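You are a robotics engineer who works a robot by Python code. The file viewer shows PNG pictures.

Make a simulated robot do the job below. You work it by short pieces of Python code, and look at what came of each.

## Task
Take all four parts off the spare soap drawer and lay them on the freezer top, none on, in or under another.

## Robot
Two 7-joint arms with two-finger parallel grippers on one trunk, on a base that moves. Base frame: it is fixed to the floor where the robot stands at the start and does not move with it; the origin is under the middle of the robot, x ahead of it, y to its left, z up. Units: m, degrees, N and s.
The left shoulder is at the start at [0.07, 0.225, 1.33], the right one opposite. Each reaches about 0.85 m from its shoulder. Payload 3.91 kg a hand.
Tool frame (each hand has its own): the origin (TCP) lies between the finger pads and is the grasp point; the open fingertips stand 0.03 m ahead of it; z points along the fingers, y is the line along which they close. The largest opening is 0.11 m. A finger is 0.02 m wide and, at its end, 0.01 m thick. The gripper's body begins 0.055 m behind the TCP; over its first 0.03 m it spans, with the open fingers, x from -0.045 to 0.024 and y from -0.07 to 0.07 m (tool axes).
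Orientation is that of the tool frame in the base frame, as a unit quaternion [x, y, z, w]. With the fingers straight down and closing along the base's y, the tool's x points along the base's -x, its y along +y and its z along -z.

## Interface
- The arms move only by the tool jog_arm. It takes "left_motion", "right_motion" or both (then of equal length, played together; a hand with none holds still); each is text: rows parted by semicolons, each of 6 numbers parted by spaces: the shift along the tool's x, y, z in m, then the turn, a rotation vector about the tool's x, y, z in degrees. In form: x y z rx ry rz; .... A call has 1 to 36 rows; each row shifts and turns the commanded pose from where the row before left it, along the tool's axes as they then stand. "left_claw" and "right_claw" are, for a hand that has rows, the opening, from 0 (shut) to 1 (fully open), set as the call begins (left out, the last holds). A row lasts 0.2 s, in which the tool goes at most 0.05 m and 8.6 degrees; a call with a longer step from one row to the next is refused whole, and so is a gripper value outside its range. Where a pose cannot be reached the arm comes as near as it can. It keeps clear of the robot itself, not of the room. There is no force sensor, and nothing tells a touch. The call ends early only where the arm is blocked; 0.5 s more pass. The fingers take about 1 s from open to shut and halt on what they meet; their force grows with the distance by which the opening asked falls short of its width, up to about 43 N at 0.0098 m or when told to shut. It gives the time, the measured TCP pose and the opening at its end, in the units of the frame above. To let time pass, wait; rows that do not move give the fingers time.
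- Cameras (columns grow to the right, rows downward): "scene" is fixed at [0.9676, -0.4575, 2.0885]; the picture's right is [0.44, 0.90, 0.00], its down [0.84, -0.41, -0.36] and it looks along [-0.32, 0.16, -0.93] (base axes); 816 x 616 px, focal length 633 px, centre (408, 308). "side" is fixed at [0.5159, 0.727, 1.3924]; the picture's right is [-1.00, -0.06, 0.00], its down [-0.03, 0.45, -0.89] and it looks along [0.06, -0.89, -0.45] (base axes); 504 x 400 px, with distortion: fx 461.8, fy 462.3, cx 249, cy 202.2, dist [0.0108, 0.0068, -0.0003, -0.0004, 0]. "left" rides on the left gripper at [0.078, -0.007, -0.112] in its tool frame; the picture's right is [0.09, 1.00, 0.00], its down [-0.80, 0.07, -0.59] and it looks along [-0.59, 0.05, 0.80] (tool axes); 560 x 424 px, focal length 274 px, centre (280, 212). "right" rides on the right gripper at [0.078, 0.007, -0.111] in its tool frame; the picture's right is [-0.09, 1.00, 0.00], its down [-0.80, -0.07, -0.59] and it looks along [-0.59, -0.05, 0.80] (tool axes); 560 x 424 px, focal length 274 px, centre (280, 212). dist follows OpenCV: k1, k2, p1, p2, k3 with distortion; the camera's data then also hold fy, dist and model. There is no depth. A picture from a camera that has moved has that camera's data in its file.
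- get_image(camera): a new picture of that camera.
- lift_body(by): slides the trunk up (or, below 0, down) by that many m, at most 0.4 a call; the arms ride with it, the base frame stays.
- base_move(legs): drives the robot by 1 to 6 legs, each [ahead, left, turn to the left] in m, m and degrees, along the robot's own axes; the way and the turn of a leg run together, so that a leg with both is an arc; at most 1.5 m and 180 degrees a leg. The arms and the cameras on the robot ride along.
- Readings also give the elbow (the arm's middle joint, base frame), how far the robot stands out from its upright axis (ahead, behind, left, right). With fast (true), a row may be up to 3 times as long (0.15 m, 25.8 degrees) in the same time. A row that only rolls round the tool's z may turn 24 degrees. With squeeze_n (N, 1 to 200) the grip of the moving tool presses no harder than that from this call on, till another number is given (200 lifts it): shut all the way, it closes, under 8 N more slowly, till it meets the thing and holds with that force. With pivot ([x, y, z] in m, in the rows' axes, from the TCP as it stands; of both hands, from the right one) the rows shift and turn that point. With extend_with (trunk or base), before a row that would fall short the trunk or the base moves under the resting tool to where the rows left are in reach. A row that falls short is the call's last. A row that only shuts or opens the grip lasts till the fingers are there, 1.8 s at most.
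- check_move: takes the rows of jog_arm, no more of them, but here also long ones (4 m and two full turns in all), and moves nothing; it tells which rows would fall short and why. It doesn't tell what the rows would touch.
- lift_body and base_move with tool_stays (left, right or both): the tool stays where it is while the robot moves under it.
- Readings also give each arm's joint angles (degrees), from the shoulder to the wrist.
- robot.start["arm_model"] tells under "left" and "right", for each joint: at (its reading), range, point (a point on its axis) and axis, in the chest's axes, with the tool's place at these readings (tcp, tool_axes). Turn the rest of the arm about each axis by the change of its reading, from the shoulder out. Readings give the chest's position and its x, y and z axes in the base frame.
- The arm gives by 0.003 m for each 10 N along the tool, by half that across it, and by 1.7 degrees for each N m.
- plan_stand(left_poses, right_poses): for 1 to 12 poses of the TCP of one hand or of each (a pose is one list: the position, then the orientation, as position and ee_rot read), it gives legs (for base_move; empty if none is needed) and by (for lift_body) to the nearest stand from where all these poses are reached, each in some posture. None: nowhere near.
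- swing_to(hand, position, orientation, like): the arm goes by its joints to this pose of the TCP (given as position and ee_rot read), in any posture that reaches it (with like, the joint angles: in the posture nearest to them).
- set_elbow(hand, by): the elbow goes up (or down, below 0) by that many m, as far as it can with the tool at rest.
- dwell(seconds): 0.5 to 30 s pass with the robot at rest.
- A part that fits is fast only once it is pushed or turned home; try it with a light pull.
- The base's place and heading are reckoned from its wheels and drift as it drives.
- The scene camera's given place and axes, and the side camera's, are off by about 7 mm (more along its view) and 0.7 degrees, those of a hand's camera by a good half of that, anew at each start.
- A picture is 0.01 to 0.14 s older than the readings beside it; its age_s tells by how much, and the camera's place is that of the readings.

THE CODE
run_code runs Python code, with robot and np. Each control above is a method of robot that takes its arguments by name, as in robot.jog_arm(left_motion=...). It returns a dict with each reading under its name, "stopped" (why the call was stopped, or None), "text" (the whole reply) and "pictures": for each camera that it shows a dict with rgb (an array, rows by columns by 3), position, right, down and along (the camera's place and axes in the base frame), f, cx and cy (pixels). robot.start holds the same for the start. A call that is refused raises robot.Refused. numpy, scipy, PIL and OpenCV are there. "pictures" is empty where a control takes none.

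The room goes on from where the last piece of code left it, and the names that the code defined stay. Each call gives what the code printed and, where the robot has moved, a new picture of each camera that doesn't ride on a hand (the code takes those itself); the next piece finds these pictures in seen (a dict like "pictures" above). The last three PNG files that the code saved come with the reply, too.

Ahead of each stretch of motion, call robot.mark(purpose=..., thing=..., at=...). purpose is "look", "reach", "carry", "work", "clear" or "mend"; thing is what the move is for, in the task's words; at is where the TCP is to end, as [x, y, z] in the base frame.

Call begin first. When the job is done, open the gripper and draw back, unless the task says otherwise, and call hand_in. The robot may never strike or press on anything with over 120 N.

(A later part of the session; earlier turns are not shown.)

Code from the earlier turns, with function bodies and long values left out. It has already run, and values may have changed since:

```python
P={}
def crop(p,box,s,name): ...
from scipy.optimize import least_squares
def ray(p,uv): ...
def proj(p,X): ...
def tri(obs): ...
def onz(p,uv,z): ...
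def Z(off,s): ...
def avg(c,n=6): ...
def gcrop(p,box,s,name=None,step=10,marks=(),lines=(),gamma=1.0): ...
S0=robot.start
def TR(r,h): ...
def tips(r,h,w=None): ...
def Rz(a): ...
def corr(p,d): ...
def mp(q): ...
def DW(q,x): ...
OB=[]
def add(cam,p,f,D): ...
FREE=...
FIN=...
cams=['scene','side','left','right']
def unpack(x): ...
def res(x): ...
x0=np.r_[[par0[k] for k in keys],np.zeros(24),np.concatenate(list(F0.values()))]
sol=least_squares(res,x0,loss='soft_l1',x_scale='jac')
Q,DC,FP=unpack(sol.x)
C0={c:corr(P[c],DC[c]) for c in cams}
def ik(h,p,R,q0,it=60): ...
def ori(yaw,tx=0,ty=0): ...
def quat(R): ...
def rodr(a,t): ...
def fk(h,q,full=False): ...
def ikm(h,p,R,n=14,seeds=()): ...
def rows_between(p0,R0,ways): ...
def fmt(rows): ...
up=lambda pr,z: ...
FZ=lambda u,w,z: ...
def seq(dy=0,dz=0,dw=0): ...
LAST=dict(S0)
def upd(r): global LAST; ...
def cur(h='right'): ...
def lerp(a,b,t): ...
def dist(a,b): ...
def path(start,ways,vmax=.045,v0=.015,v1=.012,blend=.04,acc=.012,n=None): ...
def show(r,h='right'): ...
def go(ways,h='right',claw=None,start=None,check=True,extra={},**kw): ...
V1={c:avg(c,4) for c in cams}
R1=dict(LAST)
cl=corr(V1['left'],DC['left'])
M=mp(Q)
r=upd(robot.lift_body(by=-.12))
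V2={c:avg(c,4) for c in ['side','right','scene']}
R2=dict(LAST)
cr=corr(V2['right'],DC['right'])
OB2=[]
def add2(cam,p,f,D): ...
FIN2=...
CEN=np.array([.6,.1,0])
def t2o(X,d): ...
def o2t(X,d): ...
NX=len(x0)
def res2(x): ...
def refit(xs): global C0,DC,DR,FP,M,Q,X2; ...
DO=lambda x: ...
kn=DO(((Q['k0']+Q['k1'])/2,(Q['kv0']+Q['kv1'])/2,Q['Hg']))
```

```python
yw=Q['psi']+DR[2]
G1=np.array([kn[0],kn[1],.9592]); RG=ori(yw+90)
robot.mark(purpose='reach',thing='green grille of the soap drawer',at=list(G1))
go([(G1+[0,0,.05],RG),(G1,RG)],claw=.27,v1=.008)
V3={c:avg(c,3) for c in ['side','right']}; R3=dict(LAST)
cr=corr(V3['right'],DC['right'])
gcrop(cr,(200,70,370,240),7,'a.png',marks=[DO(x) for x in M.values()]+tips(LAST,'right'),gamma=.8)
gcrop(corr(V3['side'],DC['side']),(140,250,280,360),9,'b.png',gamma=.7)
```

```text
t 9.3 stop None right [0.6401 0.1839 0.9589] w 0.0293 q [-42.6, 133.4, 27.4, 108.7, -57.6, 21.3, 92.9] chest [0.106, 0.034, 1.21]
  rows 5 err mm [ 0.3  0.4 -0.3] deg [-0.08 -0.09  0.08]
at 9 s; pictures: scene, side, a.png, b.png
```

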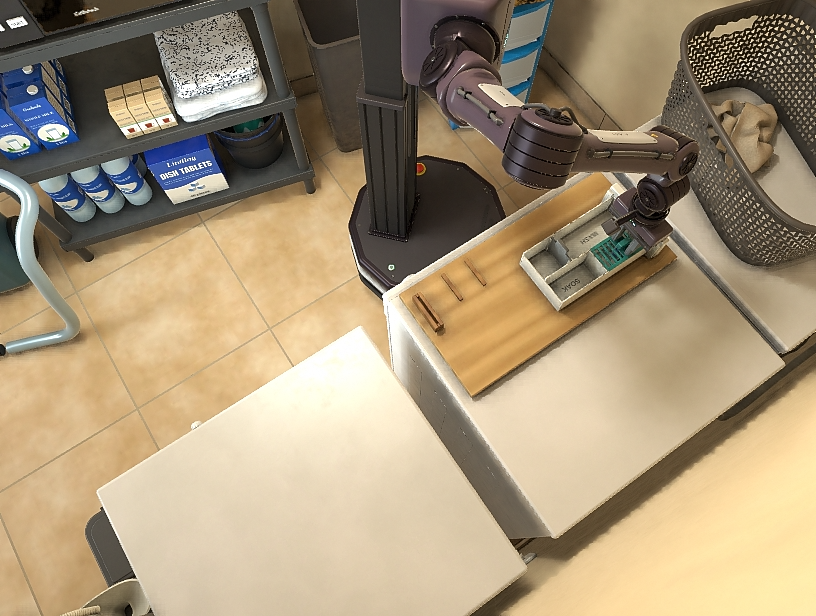

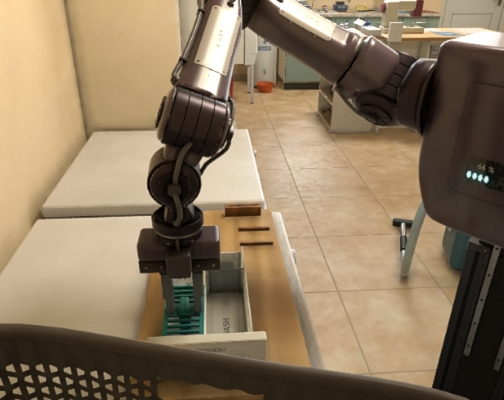

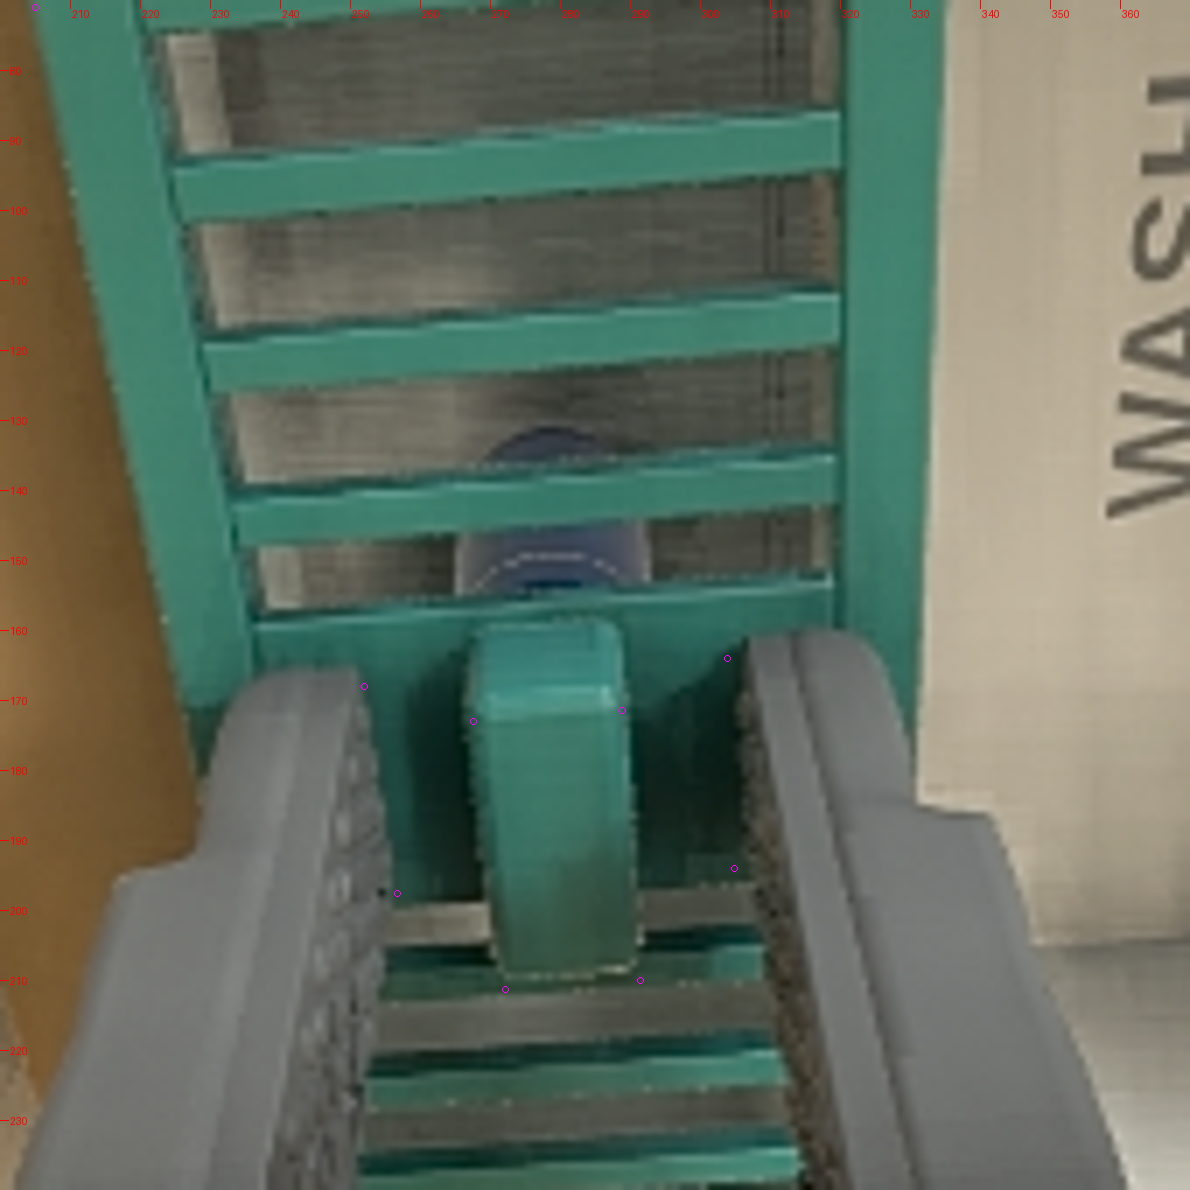

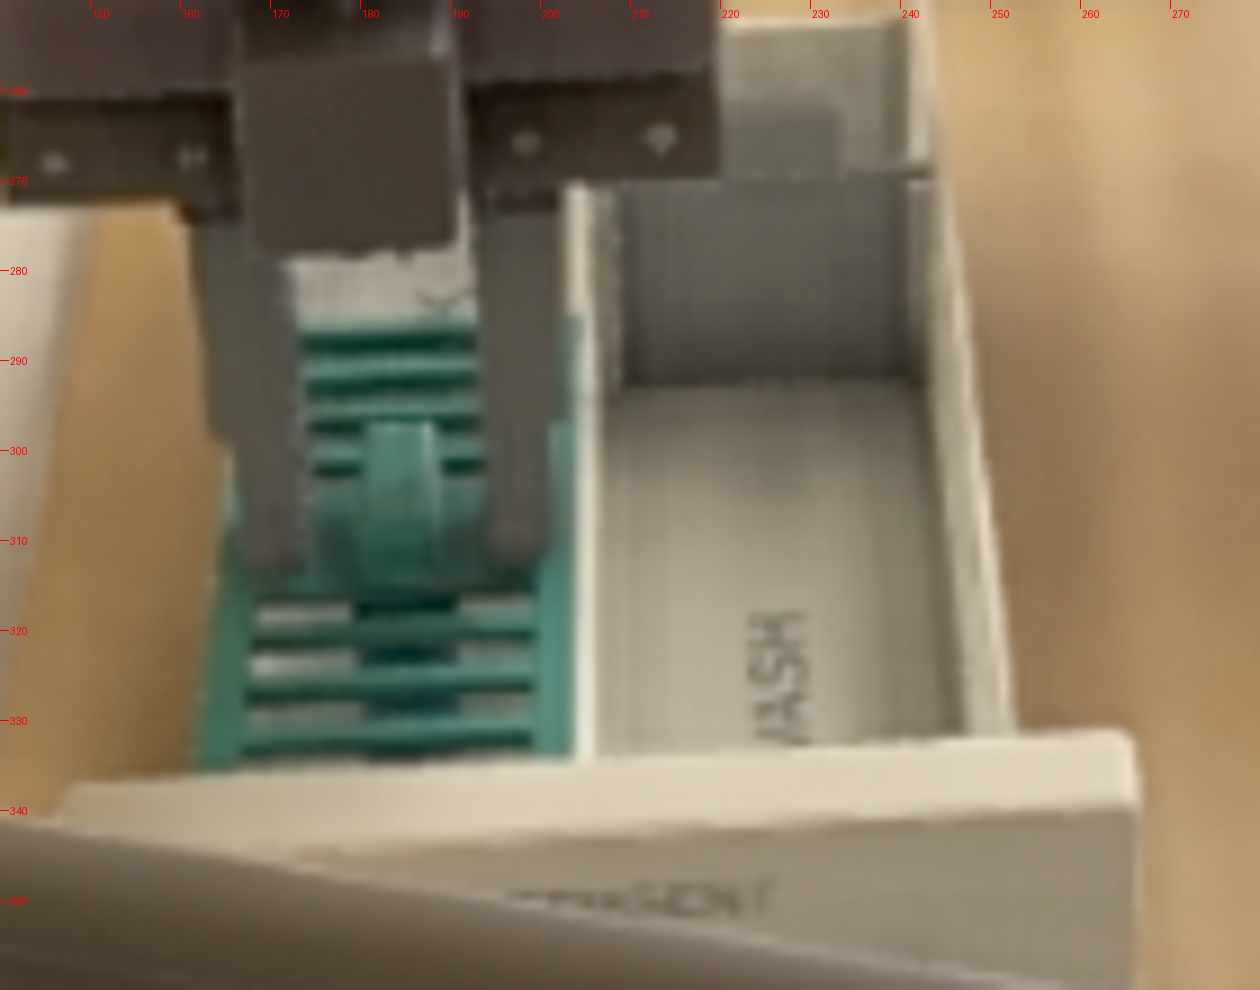

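```python
def grip(claw,h='right',**k):
    r=upd(robot.jog_arm(**{h+'_motion':'0 0 0 0 0 0',h+'_claw':claw},**k)); show(r,h); return r
robot.mark(purpose='work',thing='green grille of the soap drawer',at=list(G1+[0,0,.014]))
grip(0)
go([(G1+[0,0,.014],RG)],start=(G1,RG),vmax=.004,v0=.003,v1=.004)
V4={c:avg(c,2) for c in ['side','right']}
gcrop(corr(V4['right'],DC['right']),(130,0,450,300),4,'a.png',marks=[DO(x) for x in M.values()],gamma=.8)
gcrop(corr(V4['side'],DC['side']),(140,240,280,360),9,'b.png',gamma=.7,marks=[DW(Q,x) for x in M.values()])
```

```text
t 10.3 stop None right [0.6403 0.1848 0.9596] w 0.0108 q [-42.6, 133.5, 27.5, 108.8, -57.6, 21.2, 93.1] chest [0.106, 0.0341, 1.2099]
t 11.4 stop None right [0.6403 0.1832 0.9715] w 0.0108 q [-40.4, 133.1, 27.5, 109.5, -59.0, 22.3, 92.9] chest [0.1069, 0.0353, 1.211]
  rows 4 err mm [ 0.5 -0.3 -1.7] deg [ 0.01 -0.16  0.08]
at 11 s; pictures: scene, side, a.png, b.png
```

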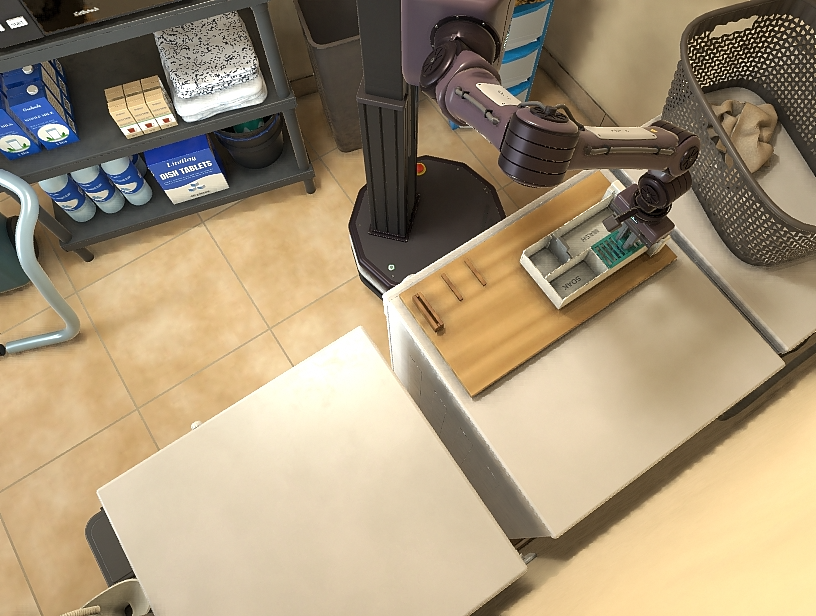

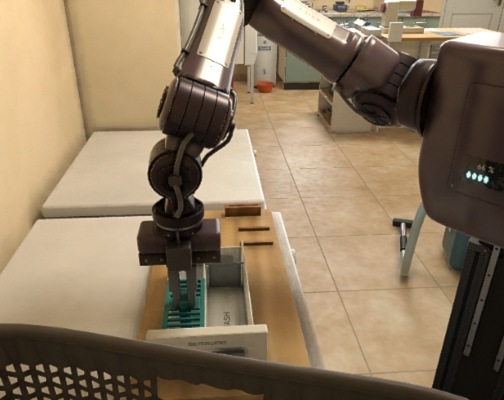

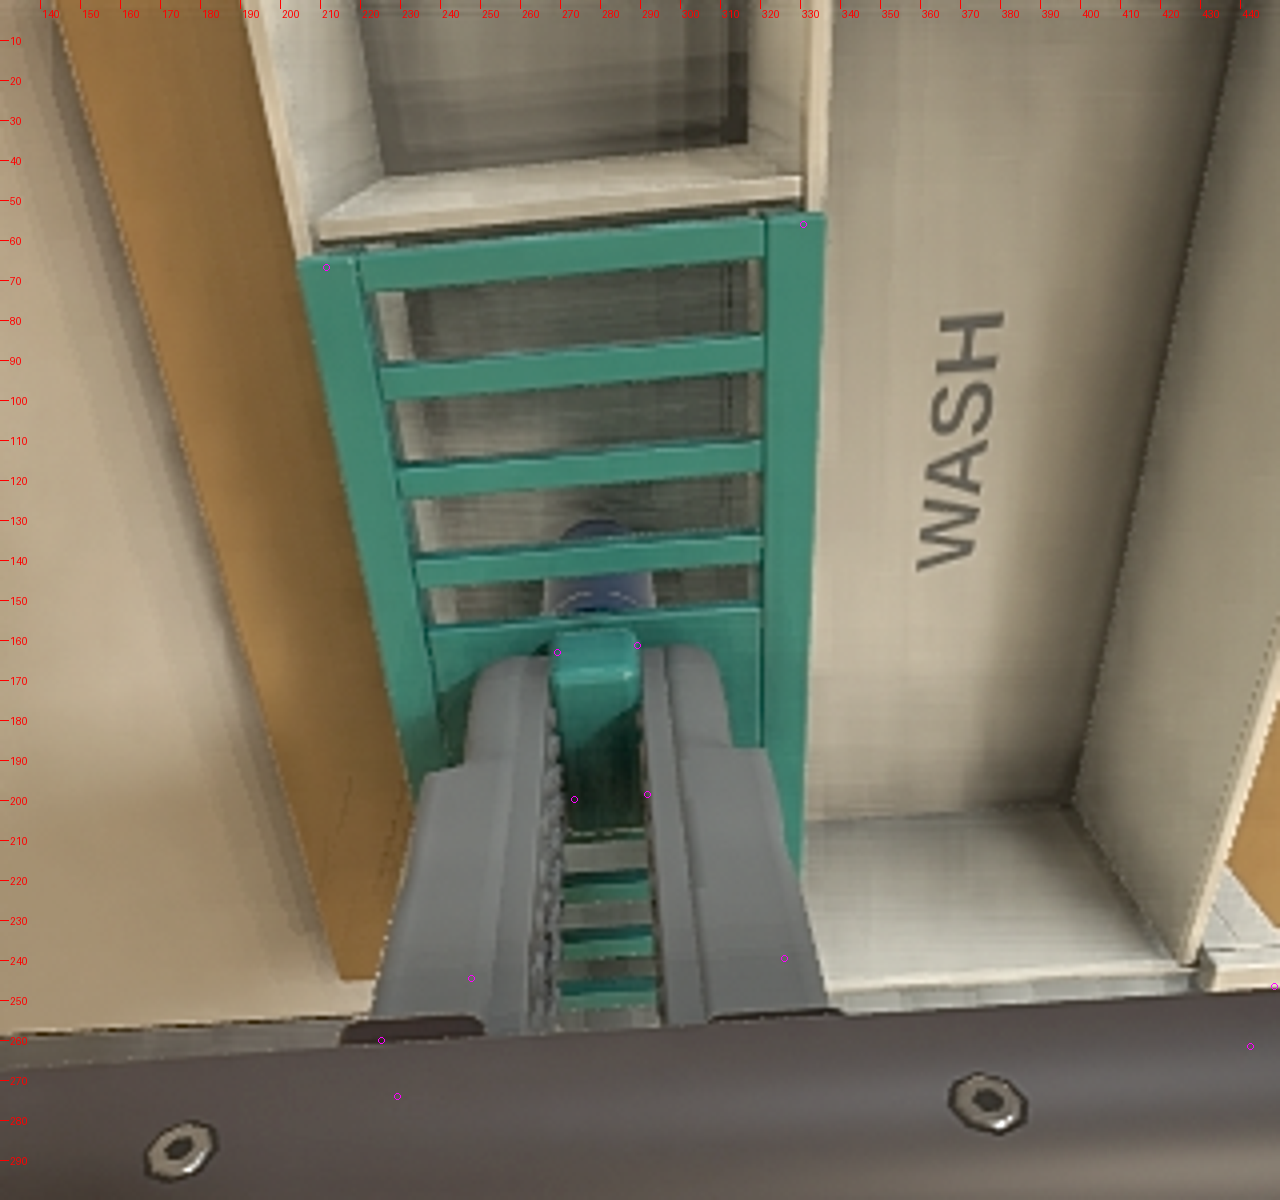

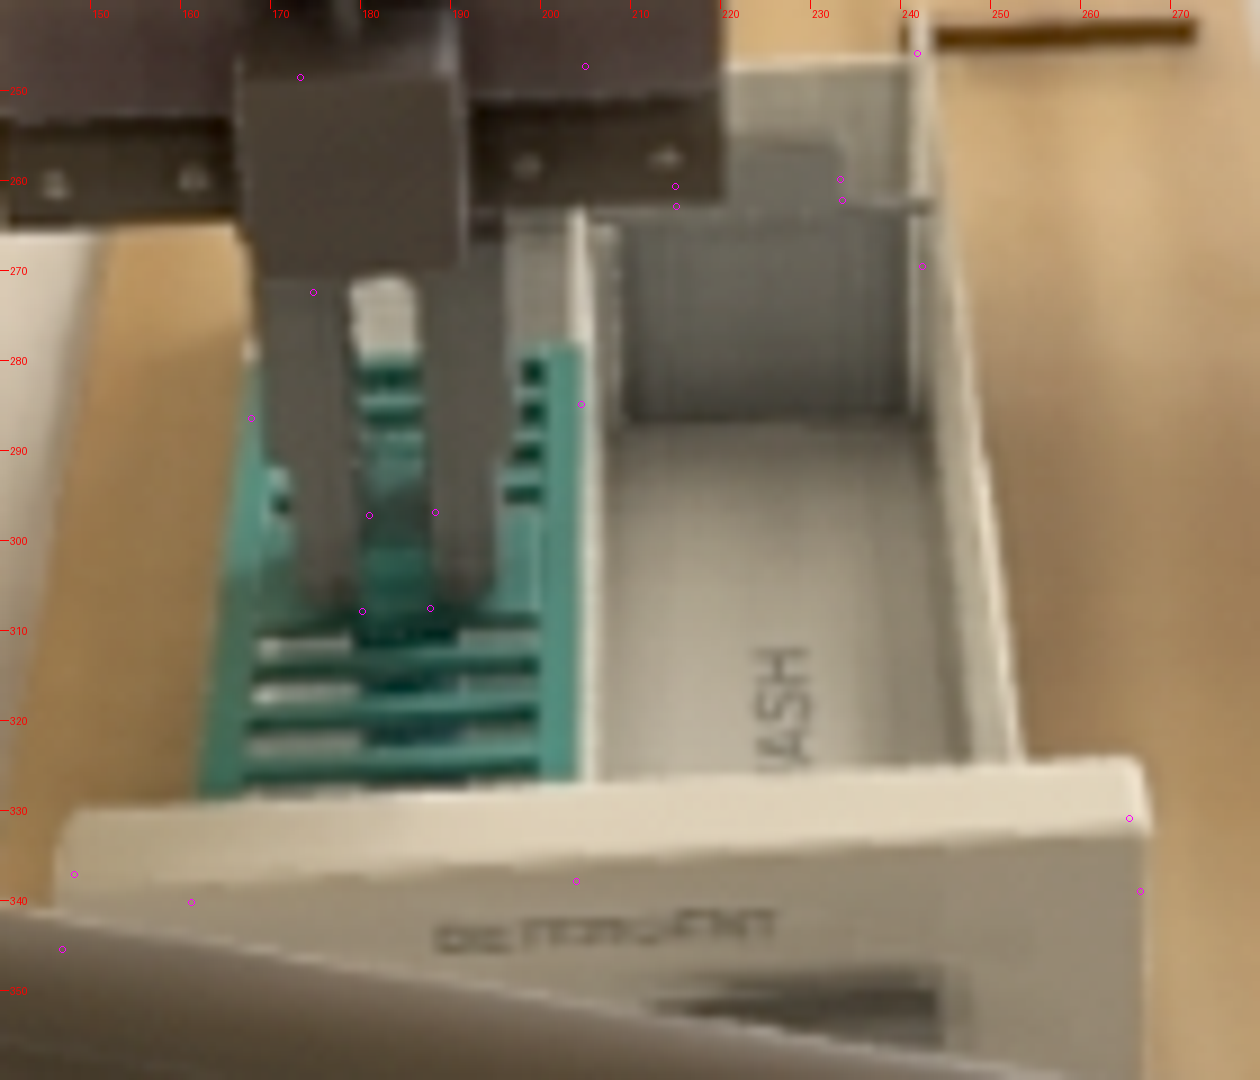

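```python
UH=Rz(yw)@[1,0,0]; VH=Rz(yw)@[0,1,0]
def hold_pose(uc=.047,v=.155,lean=35,zf=.003):
    R=ori(yw,0,-lean); c=DO((uc,v,zf)); return c-R@[.01,0,.03],R
HP,HR=hold_pose(); print(HP.round(4),HR.round(2))
lw=[(np.array([.30,.27,1.10]),ori(28,0,-15)),(HP-HR[:,2]*.14,HR),(HP-HR[:,2]*.07,HR),(HP,HR)]
print(robot.check_move(left_motion=fmt(rows_between(*cur('left'),lw)))['text'])
print(LAST['text'])
c=np.array(LAST['chest position']); Rc=np.array(LAST['chest axes']).T
for q,mg in ikm('left',Rc.T@(HP-c),Rc.T@HR,seeds=[LAST['left_joint angles']])[:6]: print(q.round(0),round(mg),(c+Rc@fk('left',q,True)[3][3]).round(2))
```

```text
[0.582  0.1532 0.904 ] [[-0.81 -0.14  0.57]
 [-0.12  0.99  0.08]
 [-0.57  0.   -0.82]]
left hand would fall short: row 1, 2, 3, 4 (row 1: joint 5, 7 at its end (1 is at the shoulder); short by 0.11 m and 13.0 degrees; no clear posture reaches the last pose from here; it does with the base -0.071 m ahead and -0.071 to the left; it does with the tool turned by [-12.0, -2.0, -9.0] degrees about the base axes; with extend_with the robot looks for a place from which the rows are in reach)
time: 11.4
left_position: [0.1686, 0.4634, 1.1305]
left_ee_rot: [-0.422, 0.906, -0.001, -0.001]
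left_width: 0.11
left_joint angles: [154.4, 50.8, -126.2, 125.1, -84.3, 40.0, 153.6]
left_elbow: [-0.1298, 0.4483, 1.3888]
right_position: [0.6403, 0.1832, 0.9715]
right_ee_rot: [0.756, -0.655, 0.001, -0.001]
right_width: 0.0108
right_joint angles: [-40.4, 133.1, 27.5, 109.5, -59.0, 22.3, 92.9]
right_elbow: [0.5847, -0.0774, 1.3589]
right joints allow a turn about the tool's z of: [80.0, -270.0]
trunk travel left (down, up): [-0.705, 0.235]
robot x, y, heading: [0.1014, 0.0352, 49.7]
stands out: [0.518, 0.265, 0.522, 0.52]
chest position: [0.1069, 0.0353, 1.211]
chest axes: [[0.6421, 0.7667, -0.0037], [-0.7667, 0.6421, 0.0004], [0.0027, 0.0025, 1.0]]
[ 36. -18. -64.  78. -37. -74.  67.] 5 [0.17 0.29 0.99]
[ 45. -18. -68.  75. -51. -68.  87.] 5 [0.19 0.31 1.02]
[ 61. -18. -80.  73. -61. -53. 112.] 5 [0.22 0.34 1.08]
[ 24. -20. -65.  81.  10. -77.  17.] 3 [0.14 0.24 0.96]
at 11 s; pictures: scene, side
```

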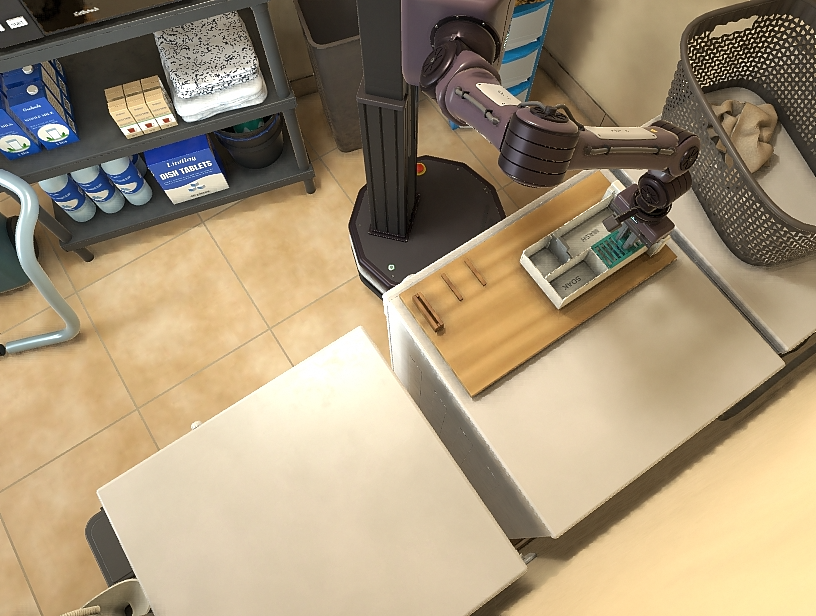

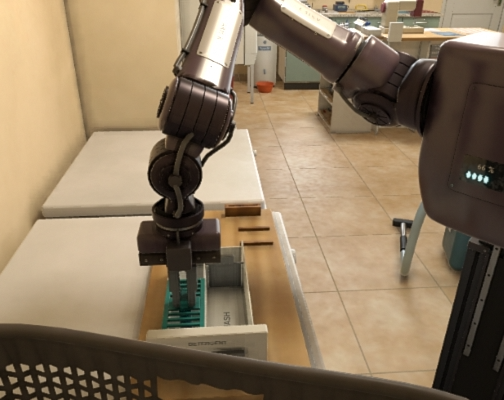

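```python
def hold2(uc=.047,v=.14,lean=35,bear=0,roll=0,zf=.003):
    R=ori(yw+bear,0,-lean)@Rz(roll)
    cs=[np.array([sx*.01,sy*.008,.03]) for sx in(-1,1) for sy in(-1,1)]
    zs=np.array([(R@c_)[2] for c_ in cs]); low=np.mean([c_ for c_,z in zip(cs,zs) if z<zs.min()+1e-4],0)
    return DO((uc,v,zf))-R@low,R
for lean in(30,38):
  for bear in(-10,-20,-30,-45):
    for roll in(0,):
        p,R=hold2(lean=lean,bear=bear,roll=roll)
        t=robot.check_move(left_motion=fmt(rows_between(*cur('left'),[(p,R)])))['text']
        S=ikm('left',Rc.T@(p-c),Rc.T@R,n=8,seeds=[[61,-18,-80,73,-61,-53,112],[90,-15,-100,73,-61,-23,150],LAST['left_joint angles']])
        print(lean,bear,roll,t.split(';',2)[-1][:150])
        for q,mg in S[:3]: print('     ',q.round(0),round(mg),(c+Rc@fk('left',q,True)[3][3]).round(2))
```

```text
30 -10 0  no clear posture reaches the last pose from here; it does with the base -0.071 m ahead and -0.071 to the left; it does with the tool turned by [-13.0
      [ 61. -21. -77.  67. -65. -47. 102.] 2 [0.23 0.33 1.08]
30 -20 0  no clear posture reaches the last pose from here; it does with the base -0.071 m ahead and -0.071 to the left; it does with the tool turned by [-13.0
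      [ 67. -19. -82.  68. -63. -34.  98.] 4 [0.23 0.35 1.11]
30 -30 0  another posture of the arm reaches the last pose; with extend_with the robot looks for a place from which the rows are in reach)
      [ 71. -18. -85.  67. -60. -24.  90.] 5 [0.23 0.36 1.12]
30 -45 0  another posture of the arm reaches the last pose; with extend_with the robot looks for a place from which the rows are in reach)
      [ 76. -18. -89.  64. -59. -10.  78.] 5 [0.23 0.37 1.14]
38 -10 0 every row is in reach
      [ 55. -14. -78.  77. -52. -53.  93.] 9 [0.2  0.35 1.05]
      [ 36. -15. -65.  80. -38. -67.  60.] 8 [0.16 0.3  0.99]
      [  86.  -19. -105.   78.  -47.  -27.  129.] 4 [0.24 0.36 1.19]
38 -20 0 every row is in reach
      [ 61. -12. -81.  77. -52. -41.  90.] 11 [0.2  0.37 1.07]
      [ 48. -13. -70.  78. -52. -51.  74.] 10 [0.18 0.34 1.02]
      [ 19. -20. -53.  83. -20. -71.  16.] 3 [0.13 0.23 0.95]
38 -30 0 every row is in reach
      [ 65. -11. -84.  76. -52. -30.  84.] 12 [0.2  0.38 1.09]
      [ 27. -20. -48.  77. -48. -64.  33.] 3 [0.15 0.26 0.97]
38 -45 0 every row is in reach
      [ 70. -10. -86.  72. -52. -13.  73.] 13 [0.21 0.39 1.11]
      [ 56. -13. -69.  69. -60. -28.  58.] 10 [0.2  0.36 1.05]
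      [ 34. -22. -43.  68. -65. -55.  32.] 1 [0.18 0.28 0.99]
at 11 s; pictures: scene, side
```

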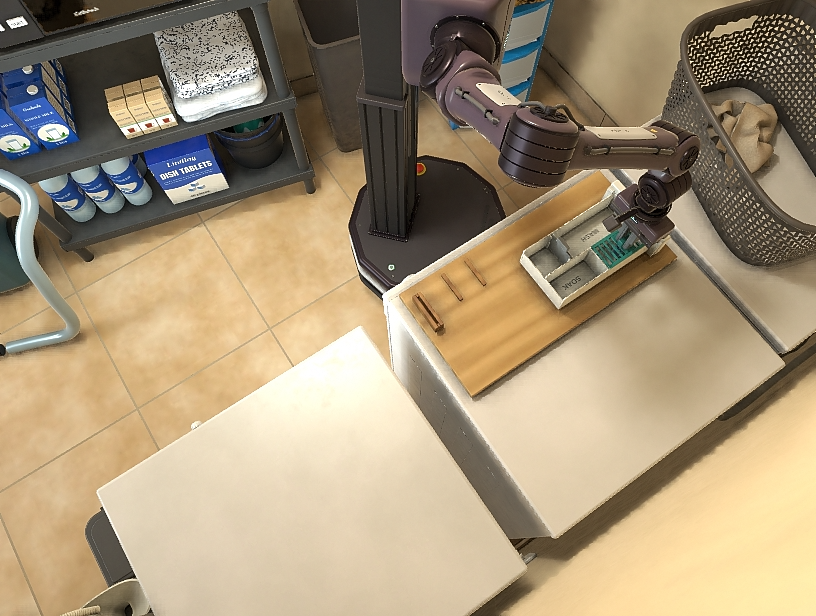

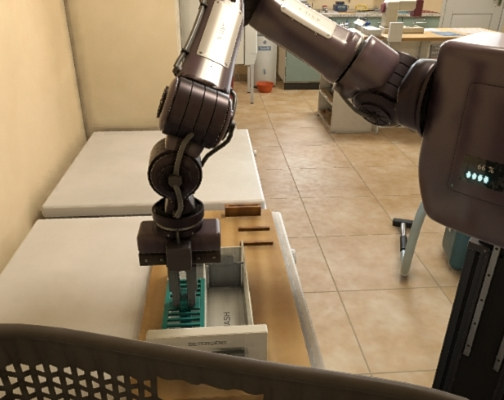

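```python
from scipy.spatial import cKDTree
def boxpts(lo,hi,s=.003):
    g=[np.linspace(a,b,max(2,int((b-a)/s)+1)) for a,b in zip(lo,hi)]; G=np.stack(np.meshgrid(*g,indexing='ij'),-1).reshape(-1,3)
    return G[(np.isclose(G,lo)|np.isclose(G,hi)).any(1)]
def handpts(p,R,w):
    B=[]
    for s in(-1,1):
        for z0,z1,t,x in((0,.03,.010,.01),(-.055,0,.015,.011)):
            y=sorted([s*w/2,s*(w/2+t)]); B.append(boxpts((-x,y[0],z0),(x,y[1],z1),.002))
    B+=[boxpts((-.024,-.06,-.12),(.024,.06,-.055)),boxpts((-.045,-.018,-.11),(-.024,.018,-.055)),boxpts((.024,-.022,-.15),(.105,.022,-.097),.005),boxpts((-.04,-.04,-.23),(.04,.04,-.12),.006)]
    return np.vstack(B)@R.T+p
def DOa(A): return np.array([DO((0,0,0))])+A@Rz(yw).T
DB={'near':((0,0,0),(.0025,.241,.054)),'mid':((.069,0,0),(.0715,.241,.054)),'div':((.003,.065,0),(.069,.077,.069)),'divup':((.003,.065,0),(.069,.077,.15)),'panel':((-.016,.233,0),(.146,.265,.067)),'panelup':((-.016,.233,0),(.146,.265,.16)),'grilleup':((.07,.116,.05),(.13,.238,.14))}
DT={k:cKDTree(DOa(boxpts(*v,.002))) for k,v in DB.items()}
RP={'knob':(G1,RG,.011),'cap180':(DO((.0998,.177,.055)),ori(yw+180),.04),'cap135':(DO((.0998,.177,.055)),ori(yw+140),.04),'div':(DO((.036,.056,.084)),ori(yw+90,0,-45),.045),'panel':(DO((.065,.25,.087)),ori(yw+180),.03)}
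RT={k:cKDTree(handpts(*v)) for k,v in RP.items()}
for kw in[dict(lean=38,bear=-20,v=.14,uc=.046),dict(lean=40,bear=-20,v=.14,uc=.048),dict(lean=38,bear=-15,v=.145,uc=.047),dict(lean=40,bear=-30,v=.135,uc=.047)]:
    p,R=hold2(**kw); H=handpts(p,R,0)
    print(kw,{k:round(t.query(H)[0].min()*1000) for k,t in {**DT,**{'R'+k:v for k,v in RT.items()}}.items()})
    for mid in[(np.array([.31,.29,1.09]),ori(17,0,-20)),(np.array([.32,.31,1.09]),ori(17,0,-20))]:
        lw=[mid,(p-R[:,2]*.12,R),(p-[0,0,.008],R)]
        print('   ',robot.check_move(left_motion=fmt(rows_between(*cur('left'),path(cur('left'),lw))))['text'][:200])
```

```text
{'lean': 38, 'bear': -20, 'v': 0.14, 'uc': 0.046} {'near': 1, 'mid': 5, 'div': 26, 'divup': 15, 'panel': 13, 'panelup': 6, 'grilleup': 23, 'Rknob': 20, 'Rcap180': 13, 'Rcap135': 7, 'Rdiv': 20, 'Rpanel': 19}
    every row is in reach
    every row is in reach
{'lean': 40, 'bear': -20, 'v': 0.14, 'uc': 0.048} {'near': 1, 'mid': 3, 'div': 26, 'divup': 17, 'panel': 12, 'panelup': 6, 'grilleup': 22, 'Rknob': 23, 'Rcap180': 14, 'Rcap135': 9, 'Rdiv': 20, 'Rpanel': 19}
    every row is in reach
    every row is in reach
{'lean': 38, 'bear': -15, 'v': 0.145, 'uc': 0.047} {'near': 1, 'mid': 4, 'div': 25, 'divup': 17, 'panel': 12, 'panelup': 9, 'grilleup': 23, 'Rknob': 21, 'Rcap180': 13, 'Rcap135': 8, 'Rdiv': 19, 'Rpanel': 19}
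    every row is in reach
    every row is in reach
{'lean': 40, 'bear': -30, 'v': 0.135, 'uc': 0.047} {'near': 1, 'mid': 4, 'div': 31, 'divup': 23, 'panel': 9, 'panelup': 0, 'grilleup': 18, 'Rknob': 19, 'Rcap180': 12, 'Rcap135': 7, 'Rdiv': 26, 'Rpanel': 11}
    every row is in reach
    every row is in reach
at 11 s; pictures: scene, side
```

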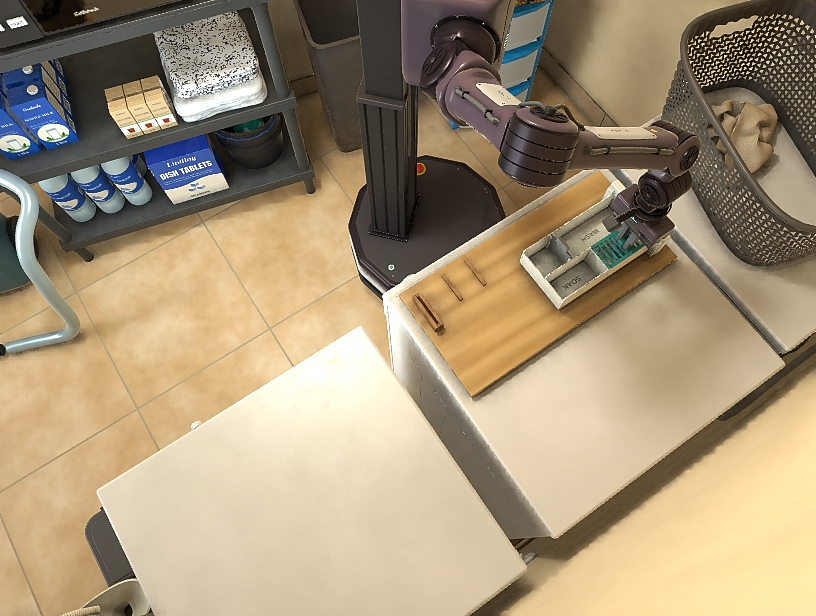

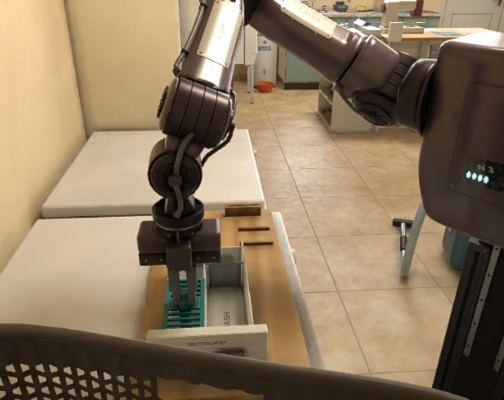

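```python
def todr(H): return (H-DO((0,0,0)))@Rz(yw)
out=[]
for lean in(34,36,38):
  for bear in(-12,-18,-25):
    for roll in(-25,-12,0):
        p,R=hold2(lean=lean,bear=bear,roll=roll,v=.14,uc=.047); Hd=todr(handpts(p,R,0))
        low=Hd[Hd[:,2]<.056]; low=low[(low[:,1]>.08)&(low[:,0]>0)]; uc=.047+(.069-.003-low[:,0].max())
        up_=Hd[(Hd[:,0]>-.016)]; v=.14+(.155-(up_[:,1].max()+up_[:,1].min())/2)
        p,R=hold2(lean=lean,bear=bear,roll=roll,v=v,uc=uc); H=handpts(p,R,0)
        cl={k:round(t.query(H,distance_upper_bound=.05)[0].min().clip(0,.05)*1000) for k,t in dict(near=DT['near'],divup=DT['divup'],panelup=DT['panelup'],knob=RT['knob'],cap=RT['cap180'],Rdiv=RT['div'],Rpan=RT['panel']).items()}
        lw=[(np.array([.31,.29,1.09]),ori(17,0,-20)),(p-R[:,2]*.12,R),(p-[0,0,.01],R)]
        t=robot.check_move(left_motion=fmt(rows_between(*cur('left'),lw)))['text']
        print(lean,bear,roll,round(uc,3),round(v,3),cl,'OK' if 'every' in t else t[28:110])
```

```text
34 -12 -25 0.047 0.146 {'near': 6, 'divup': 11, 'panelup': 11, 'knob': 12, 'cap': 9, 'Rdiv': 12, 'Rpan': 22} OK
34 -12 -12 0.049 0.149 {'near': 9, 'divup': 14, 'panelup': 14, 'knob': 14, 'cap': 9, 'Rdiv': 13, 'Rpan': 21} OK
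34 -12 0 0.048 0.145 {'near': 6, 'divup': 13, 'panelup': 13, 'knob': 13, 'cap': 8, 'Rdiv': 15, 'Rpan': 18} OK
34 -18 -25 0.048 0.141 {'near': 6, 'divup': 12, 'panelup': 10, 'knob': 11, 'cap': 8, 'Rdiv': 14, 'Rpan': 19} OK
34 -18 -12 0.049 0.144 {'near': 6, 'divup': 13, 'panelup': 13, 'knob': 13, 'cap': 7, 'Rdiv': 16, 'Rpan': 19} OK
34 -18 0 0.047 0.139 {'near': 5, 'divup': 11, 'panelup': 10, 'knob': 12, 'cap': 7, 'Rdiv': 16, 'Rpan': 19} OK
34 -25 -25 0.049 0.134 {'near': 2, 'divup': 12, 'panelup': 11, 'knob': 10, 'cap': 6, 'Rdiv': 16, 'Rpan': 16} OK
34 -25 -12 0.049 0.138 {'near': 7, 'divup': 10, 'panelup': 9, 'knob': 9, 'cap': 5, 'Rdiv': 18, 'Rpan': 16} OK
34 -25 0 0.047 0.131 {'near': 5, 'divup': 8, 'panelup': 8, 'knob': 9, 'cap': 10, 'Rdiv': 16, 'Rpan': 14} OK
36 -12 -25 0.047 0.146 {'near': 4, 'divup': 12, 'panelup': 10, 'knob': 15, 'cap': 12, 'Rdiv': 12, 'Rpan': 26} OK
36 -12 -12 0.05 0.148 {'near': 8, 'divup': 14, 'panelup': 14, 'knob': 18, 'cap': 11, 'Rdiv': 13, 'Rpan': 24} OK
36 -12 0 0.048 0.145 {'near': 4, 'divup': 14, 'panelup': 13, 'knob': 17, 'cap': 10, 'Rdiv': 15, 'Rpan': 20} OK
36 -18 -25 0.049 0.14 {'near': 5, 'divup': 12, 'panelup': 10, 'knob': 15, 'cap': 11, 'Rdiv': 14, 'Rpan': 22} OK
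36 -18 -12 0.049 0.143 {'near': 4, 'divup': 13, 'panelup': 13, 'knob': 16, 'cap': 10, 'Rdiv': 16, 'Rpan': 21} OK
36 -18 0 0.048 0.138 {'near': 3, 'divup': 11, 'panelup': 10, 'knob': 16, 'cap': 9, 'Rdiv': 16, 'Rpan': 20} OK
36 -25 -25 0.049 0.133 {'near': 1, 'divup': 12, 'panelup': 10, 'knob': 13, 'cap': 9, 'Rdiv': 17, 'Rpan': 19} OK
36 -25 -12 0.049 0.136 {'near': 5, 'divup': 11, 'panelup': 10, 'knob': 13, 'cap': 8, 'Rdiv': 18, 'Rpan': 17} OK
36 -25 0 0.047 0.13 {'near': 3, 'divup': 8, 'panelup': 7, 'knob': 13, 'cap': 12, 'Rdiv': 16, 'Rpan': 18} OK
38 -12 -25 0.048 0.146 {'near': 2, 'divup': 13, 'panelup': 10, 'knob': 19, 'cap': 14, 'Rdiv': 13, 'Rpan': 29} OK
38 -12 -12 0.05 0.147 {'near': 5, 'divup': 14, 'panelup': 13, 'knob': 22, 'cap': 14, 'Rdiv': 13, 'Rpan': 27} OK
38 -12 0 0.049 0.144 {'near': 2, 'divup': 14, 'panelup': 13, 'knob': 21, 'cap': 13, 'Rdiv': 15, 'Rpan': 21} OK
38 -18 -25 0.049 0.139 {'near': 3, 'divup': 12, 'panelup': 10, 'knob': 18, 'cap': 13, 'Rdiv': 14, 'Rpan': 26} OK
38 -18 -12 0.05 0.142 {'near': 3, 'divup': 13, 'panelup': 13, 'knob': 20, 'cap': 13, 'Rdiv': 16, 'Rpan': 23} OK
38 -18 0 0.048 0.138 {'near': 1, 'divup': 12, 'panelup': 11, 'knob': 19, 'cap': 12, 'Rdiv': 16, 'Rpan': 21} OK
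38 -25 -25 0.049 0.131 {'near': 1, 'divup': 11, 'panelup': 10, 'knob': 17, 'cap': 12, 'Rdiv': 17, 'Rpan': 23} OK
38 -25 -12 0.05 0.135 {'near': 2, 'divup': 11, 'panelup': 10, 'knob': 17, 'cap': 10, 'Rdiv': 18, 'Rpan': 20} OK
38 -25 0 0.047 0.129 {'near': 1, 'divup': 9, 'panelup': 7, 'knob': 17, 'cap': 14, 'Rdiv': 16, 'Rpan': 22} OK
at 11 s; pictures: scene, side
```

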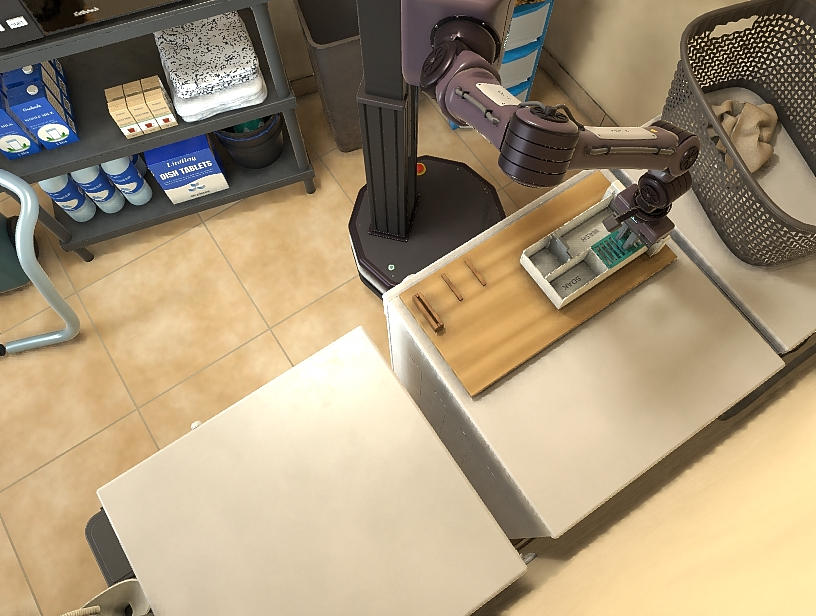

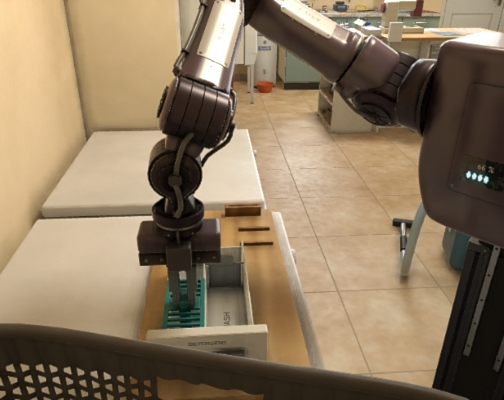

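```python
HP,HR=hold2(lean=36.5,bear=-12,roll=-10,uc=.049,v=.148)
PRE=HP-HR[:,2]*.07+[0,0,.006]
lw=[(np.array([.31,.29,1.09]),ori(17,0,-20)),(HP-HR[:,2]*.14+[0,0,.012],HR),(PRE,HR)]
pl_=path(cur('left'),lw); n=len(pl_)
pr=path((G1+[0,0,.014],RG),[(G1,RG)],n=4); pr+= [pr[-1]]*(n-4)
a=dict(right_motion=fmt(rows_between(G1+[0,0,.014],RG,pr)),left_motion=fmt(rows_between(*cur('left'),pl_)))
t=robot.check_move(**a)['text']; print(n,t)
if 'every row' in t:
    robot.mark(purpose='reach',thing='spare soap drawer (to hold it down)',at=list(HP))
    r=upd(robot.jog_arm(left_claw=0,**a)); show(r); show(r,'left'); print((cur('left')[0]-PRE).round(4),r['left_elbow'])
    V5={c:avg(c,2) for c in cams}; R5=dict(LAST)
    gcrop(corr(V5['left'],DC['left']),(60,0,500,300),3,'a.png',marks=[DO(x) for x in M.values()]+[DO((.049,.148,.003))],lines=[(DO((0,0,.054)),DO((0,.24,.054))),(DO((.069,0,.054)),DO((.069,.24,.054)))],gamma=.8)
    gcrop(corr(V5['side'],DC['side']),(130,190,360,370),6,'b.png',gamma=.7,marks=[DW(Q,x) for x in M.values()])
    gcrop(corr(V5['right'],DC['right']),(160,0,560,300),3,'c.png',marks=[DO(x) for x in M.values()]+[DO((.049,.148,.003))]+tips(LAST,'left'),gamma=.8)
```

```text
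14 every row is in reach
t 15.4 stop None right [0.6412 0.1827 0.9593] w 0.0108 q [-42.2, 133.5, 27.4, 109.0, -57.9, 21.5, 93.1] chest [0.1086, 0.0335, 1.2093]
t 15.4 stop None left [0.5429 0.1468 0.9682] w 0.0001 q [97.4, -13.5, -99.0, 93.1, -56.3, -22.5, 149.4] chest [0.1086, 0.0335, 1.2093]
[-0.0002  0.0016  0.0014] [0.2288, 0.3875, 1.2428]
at 15 s; pictures: scene, side, a.png, b.png, c.png
```

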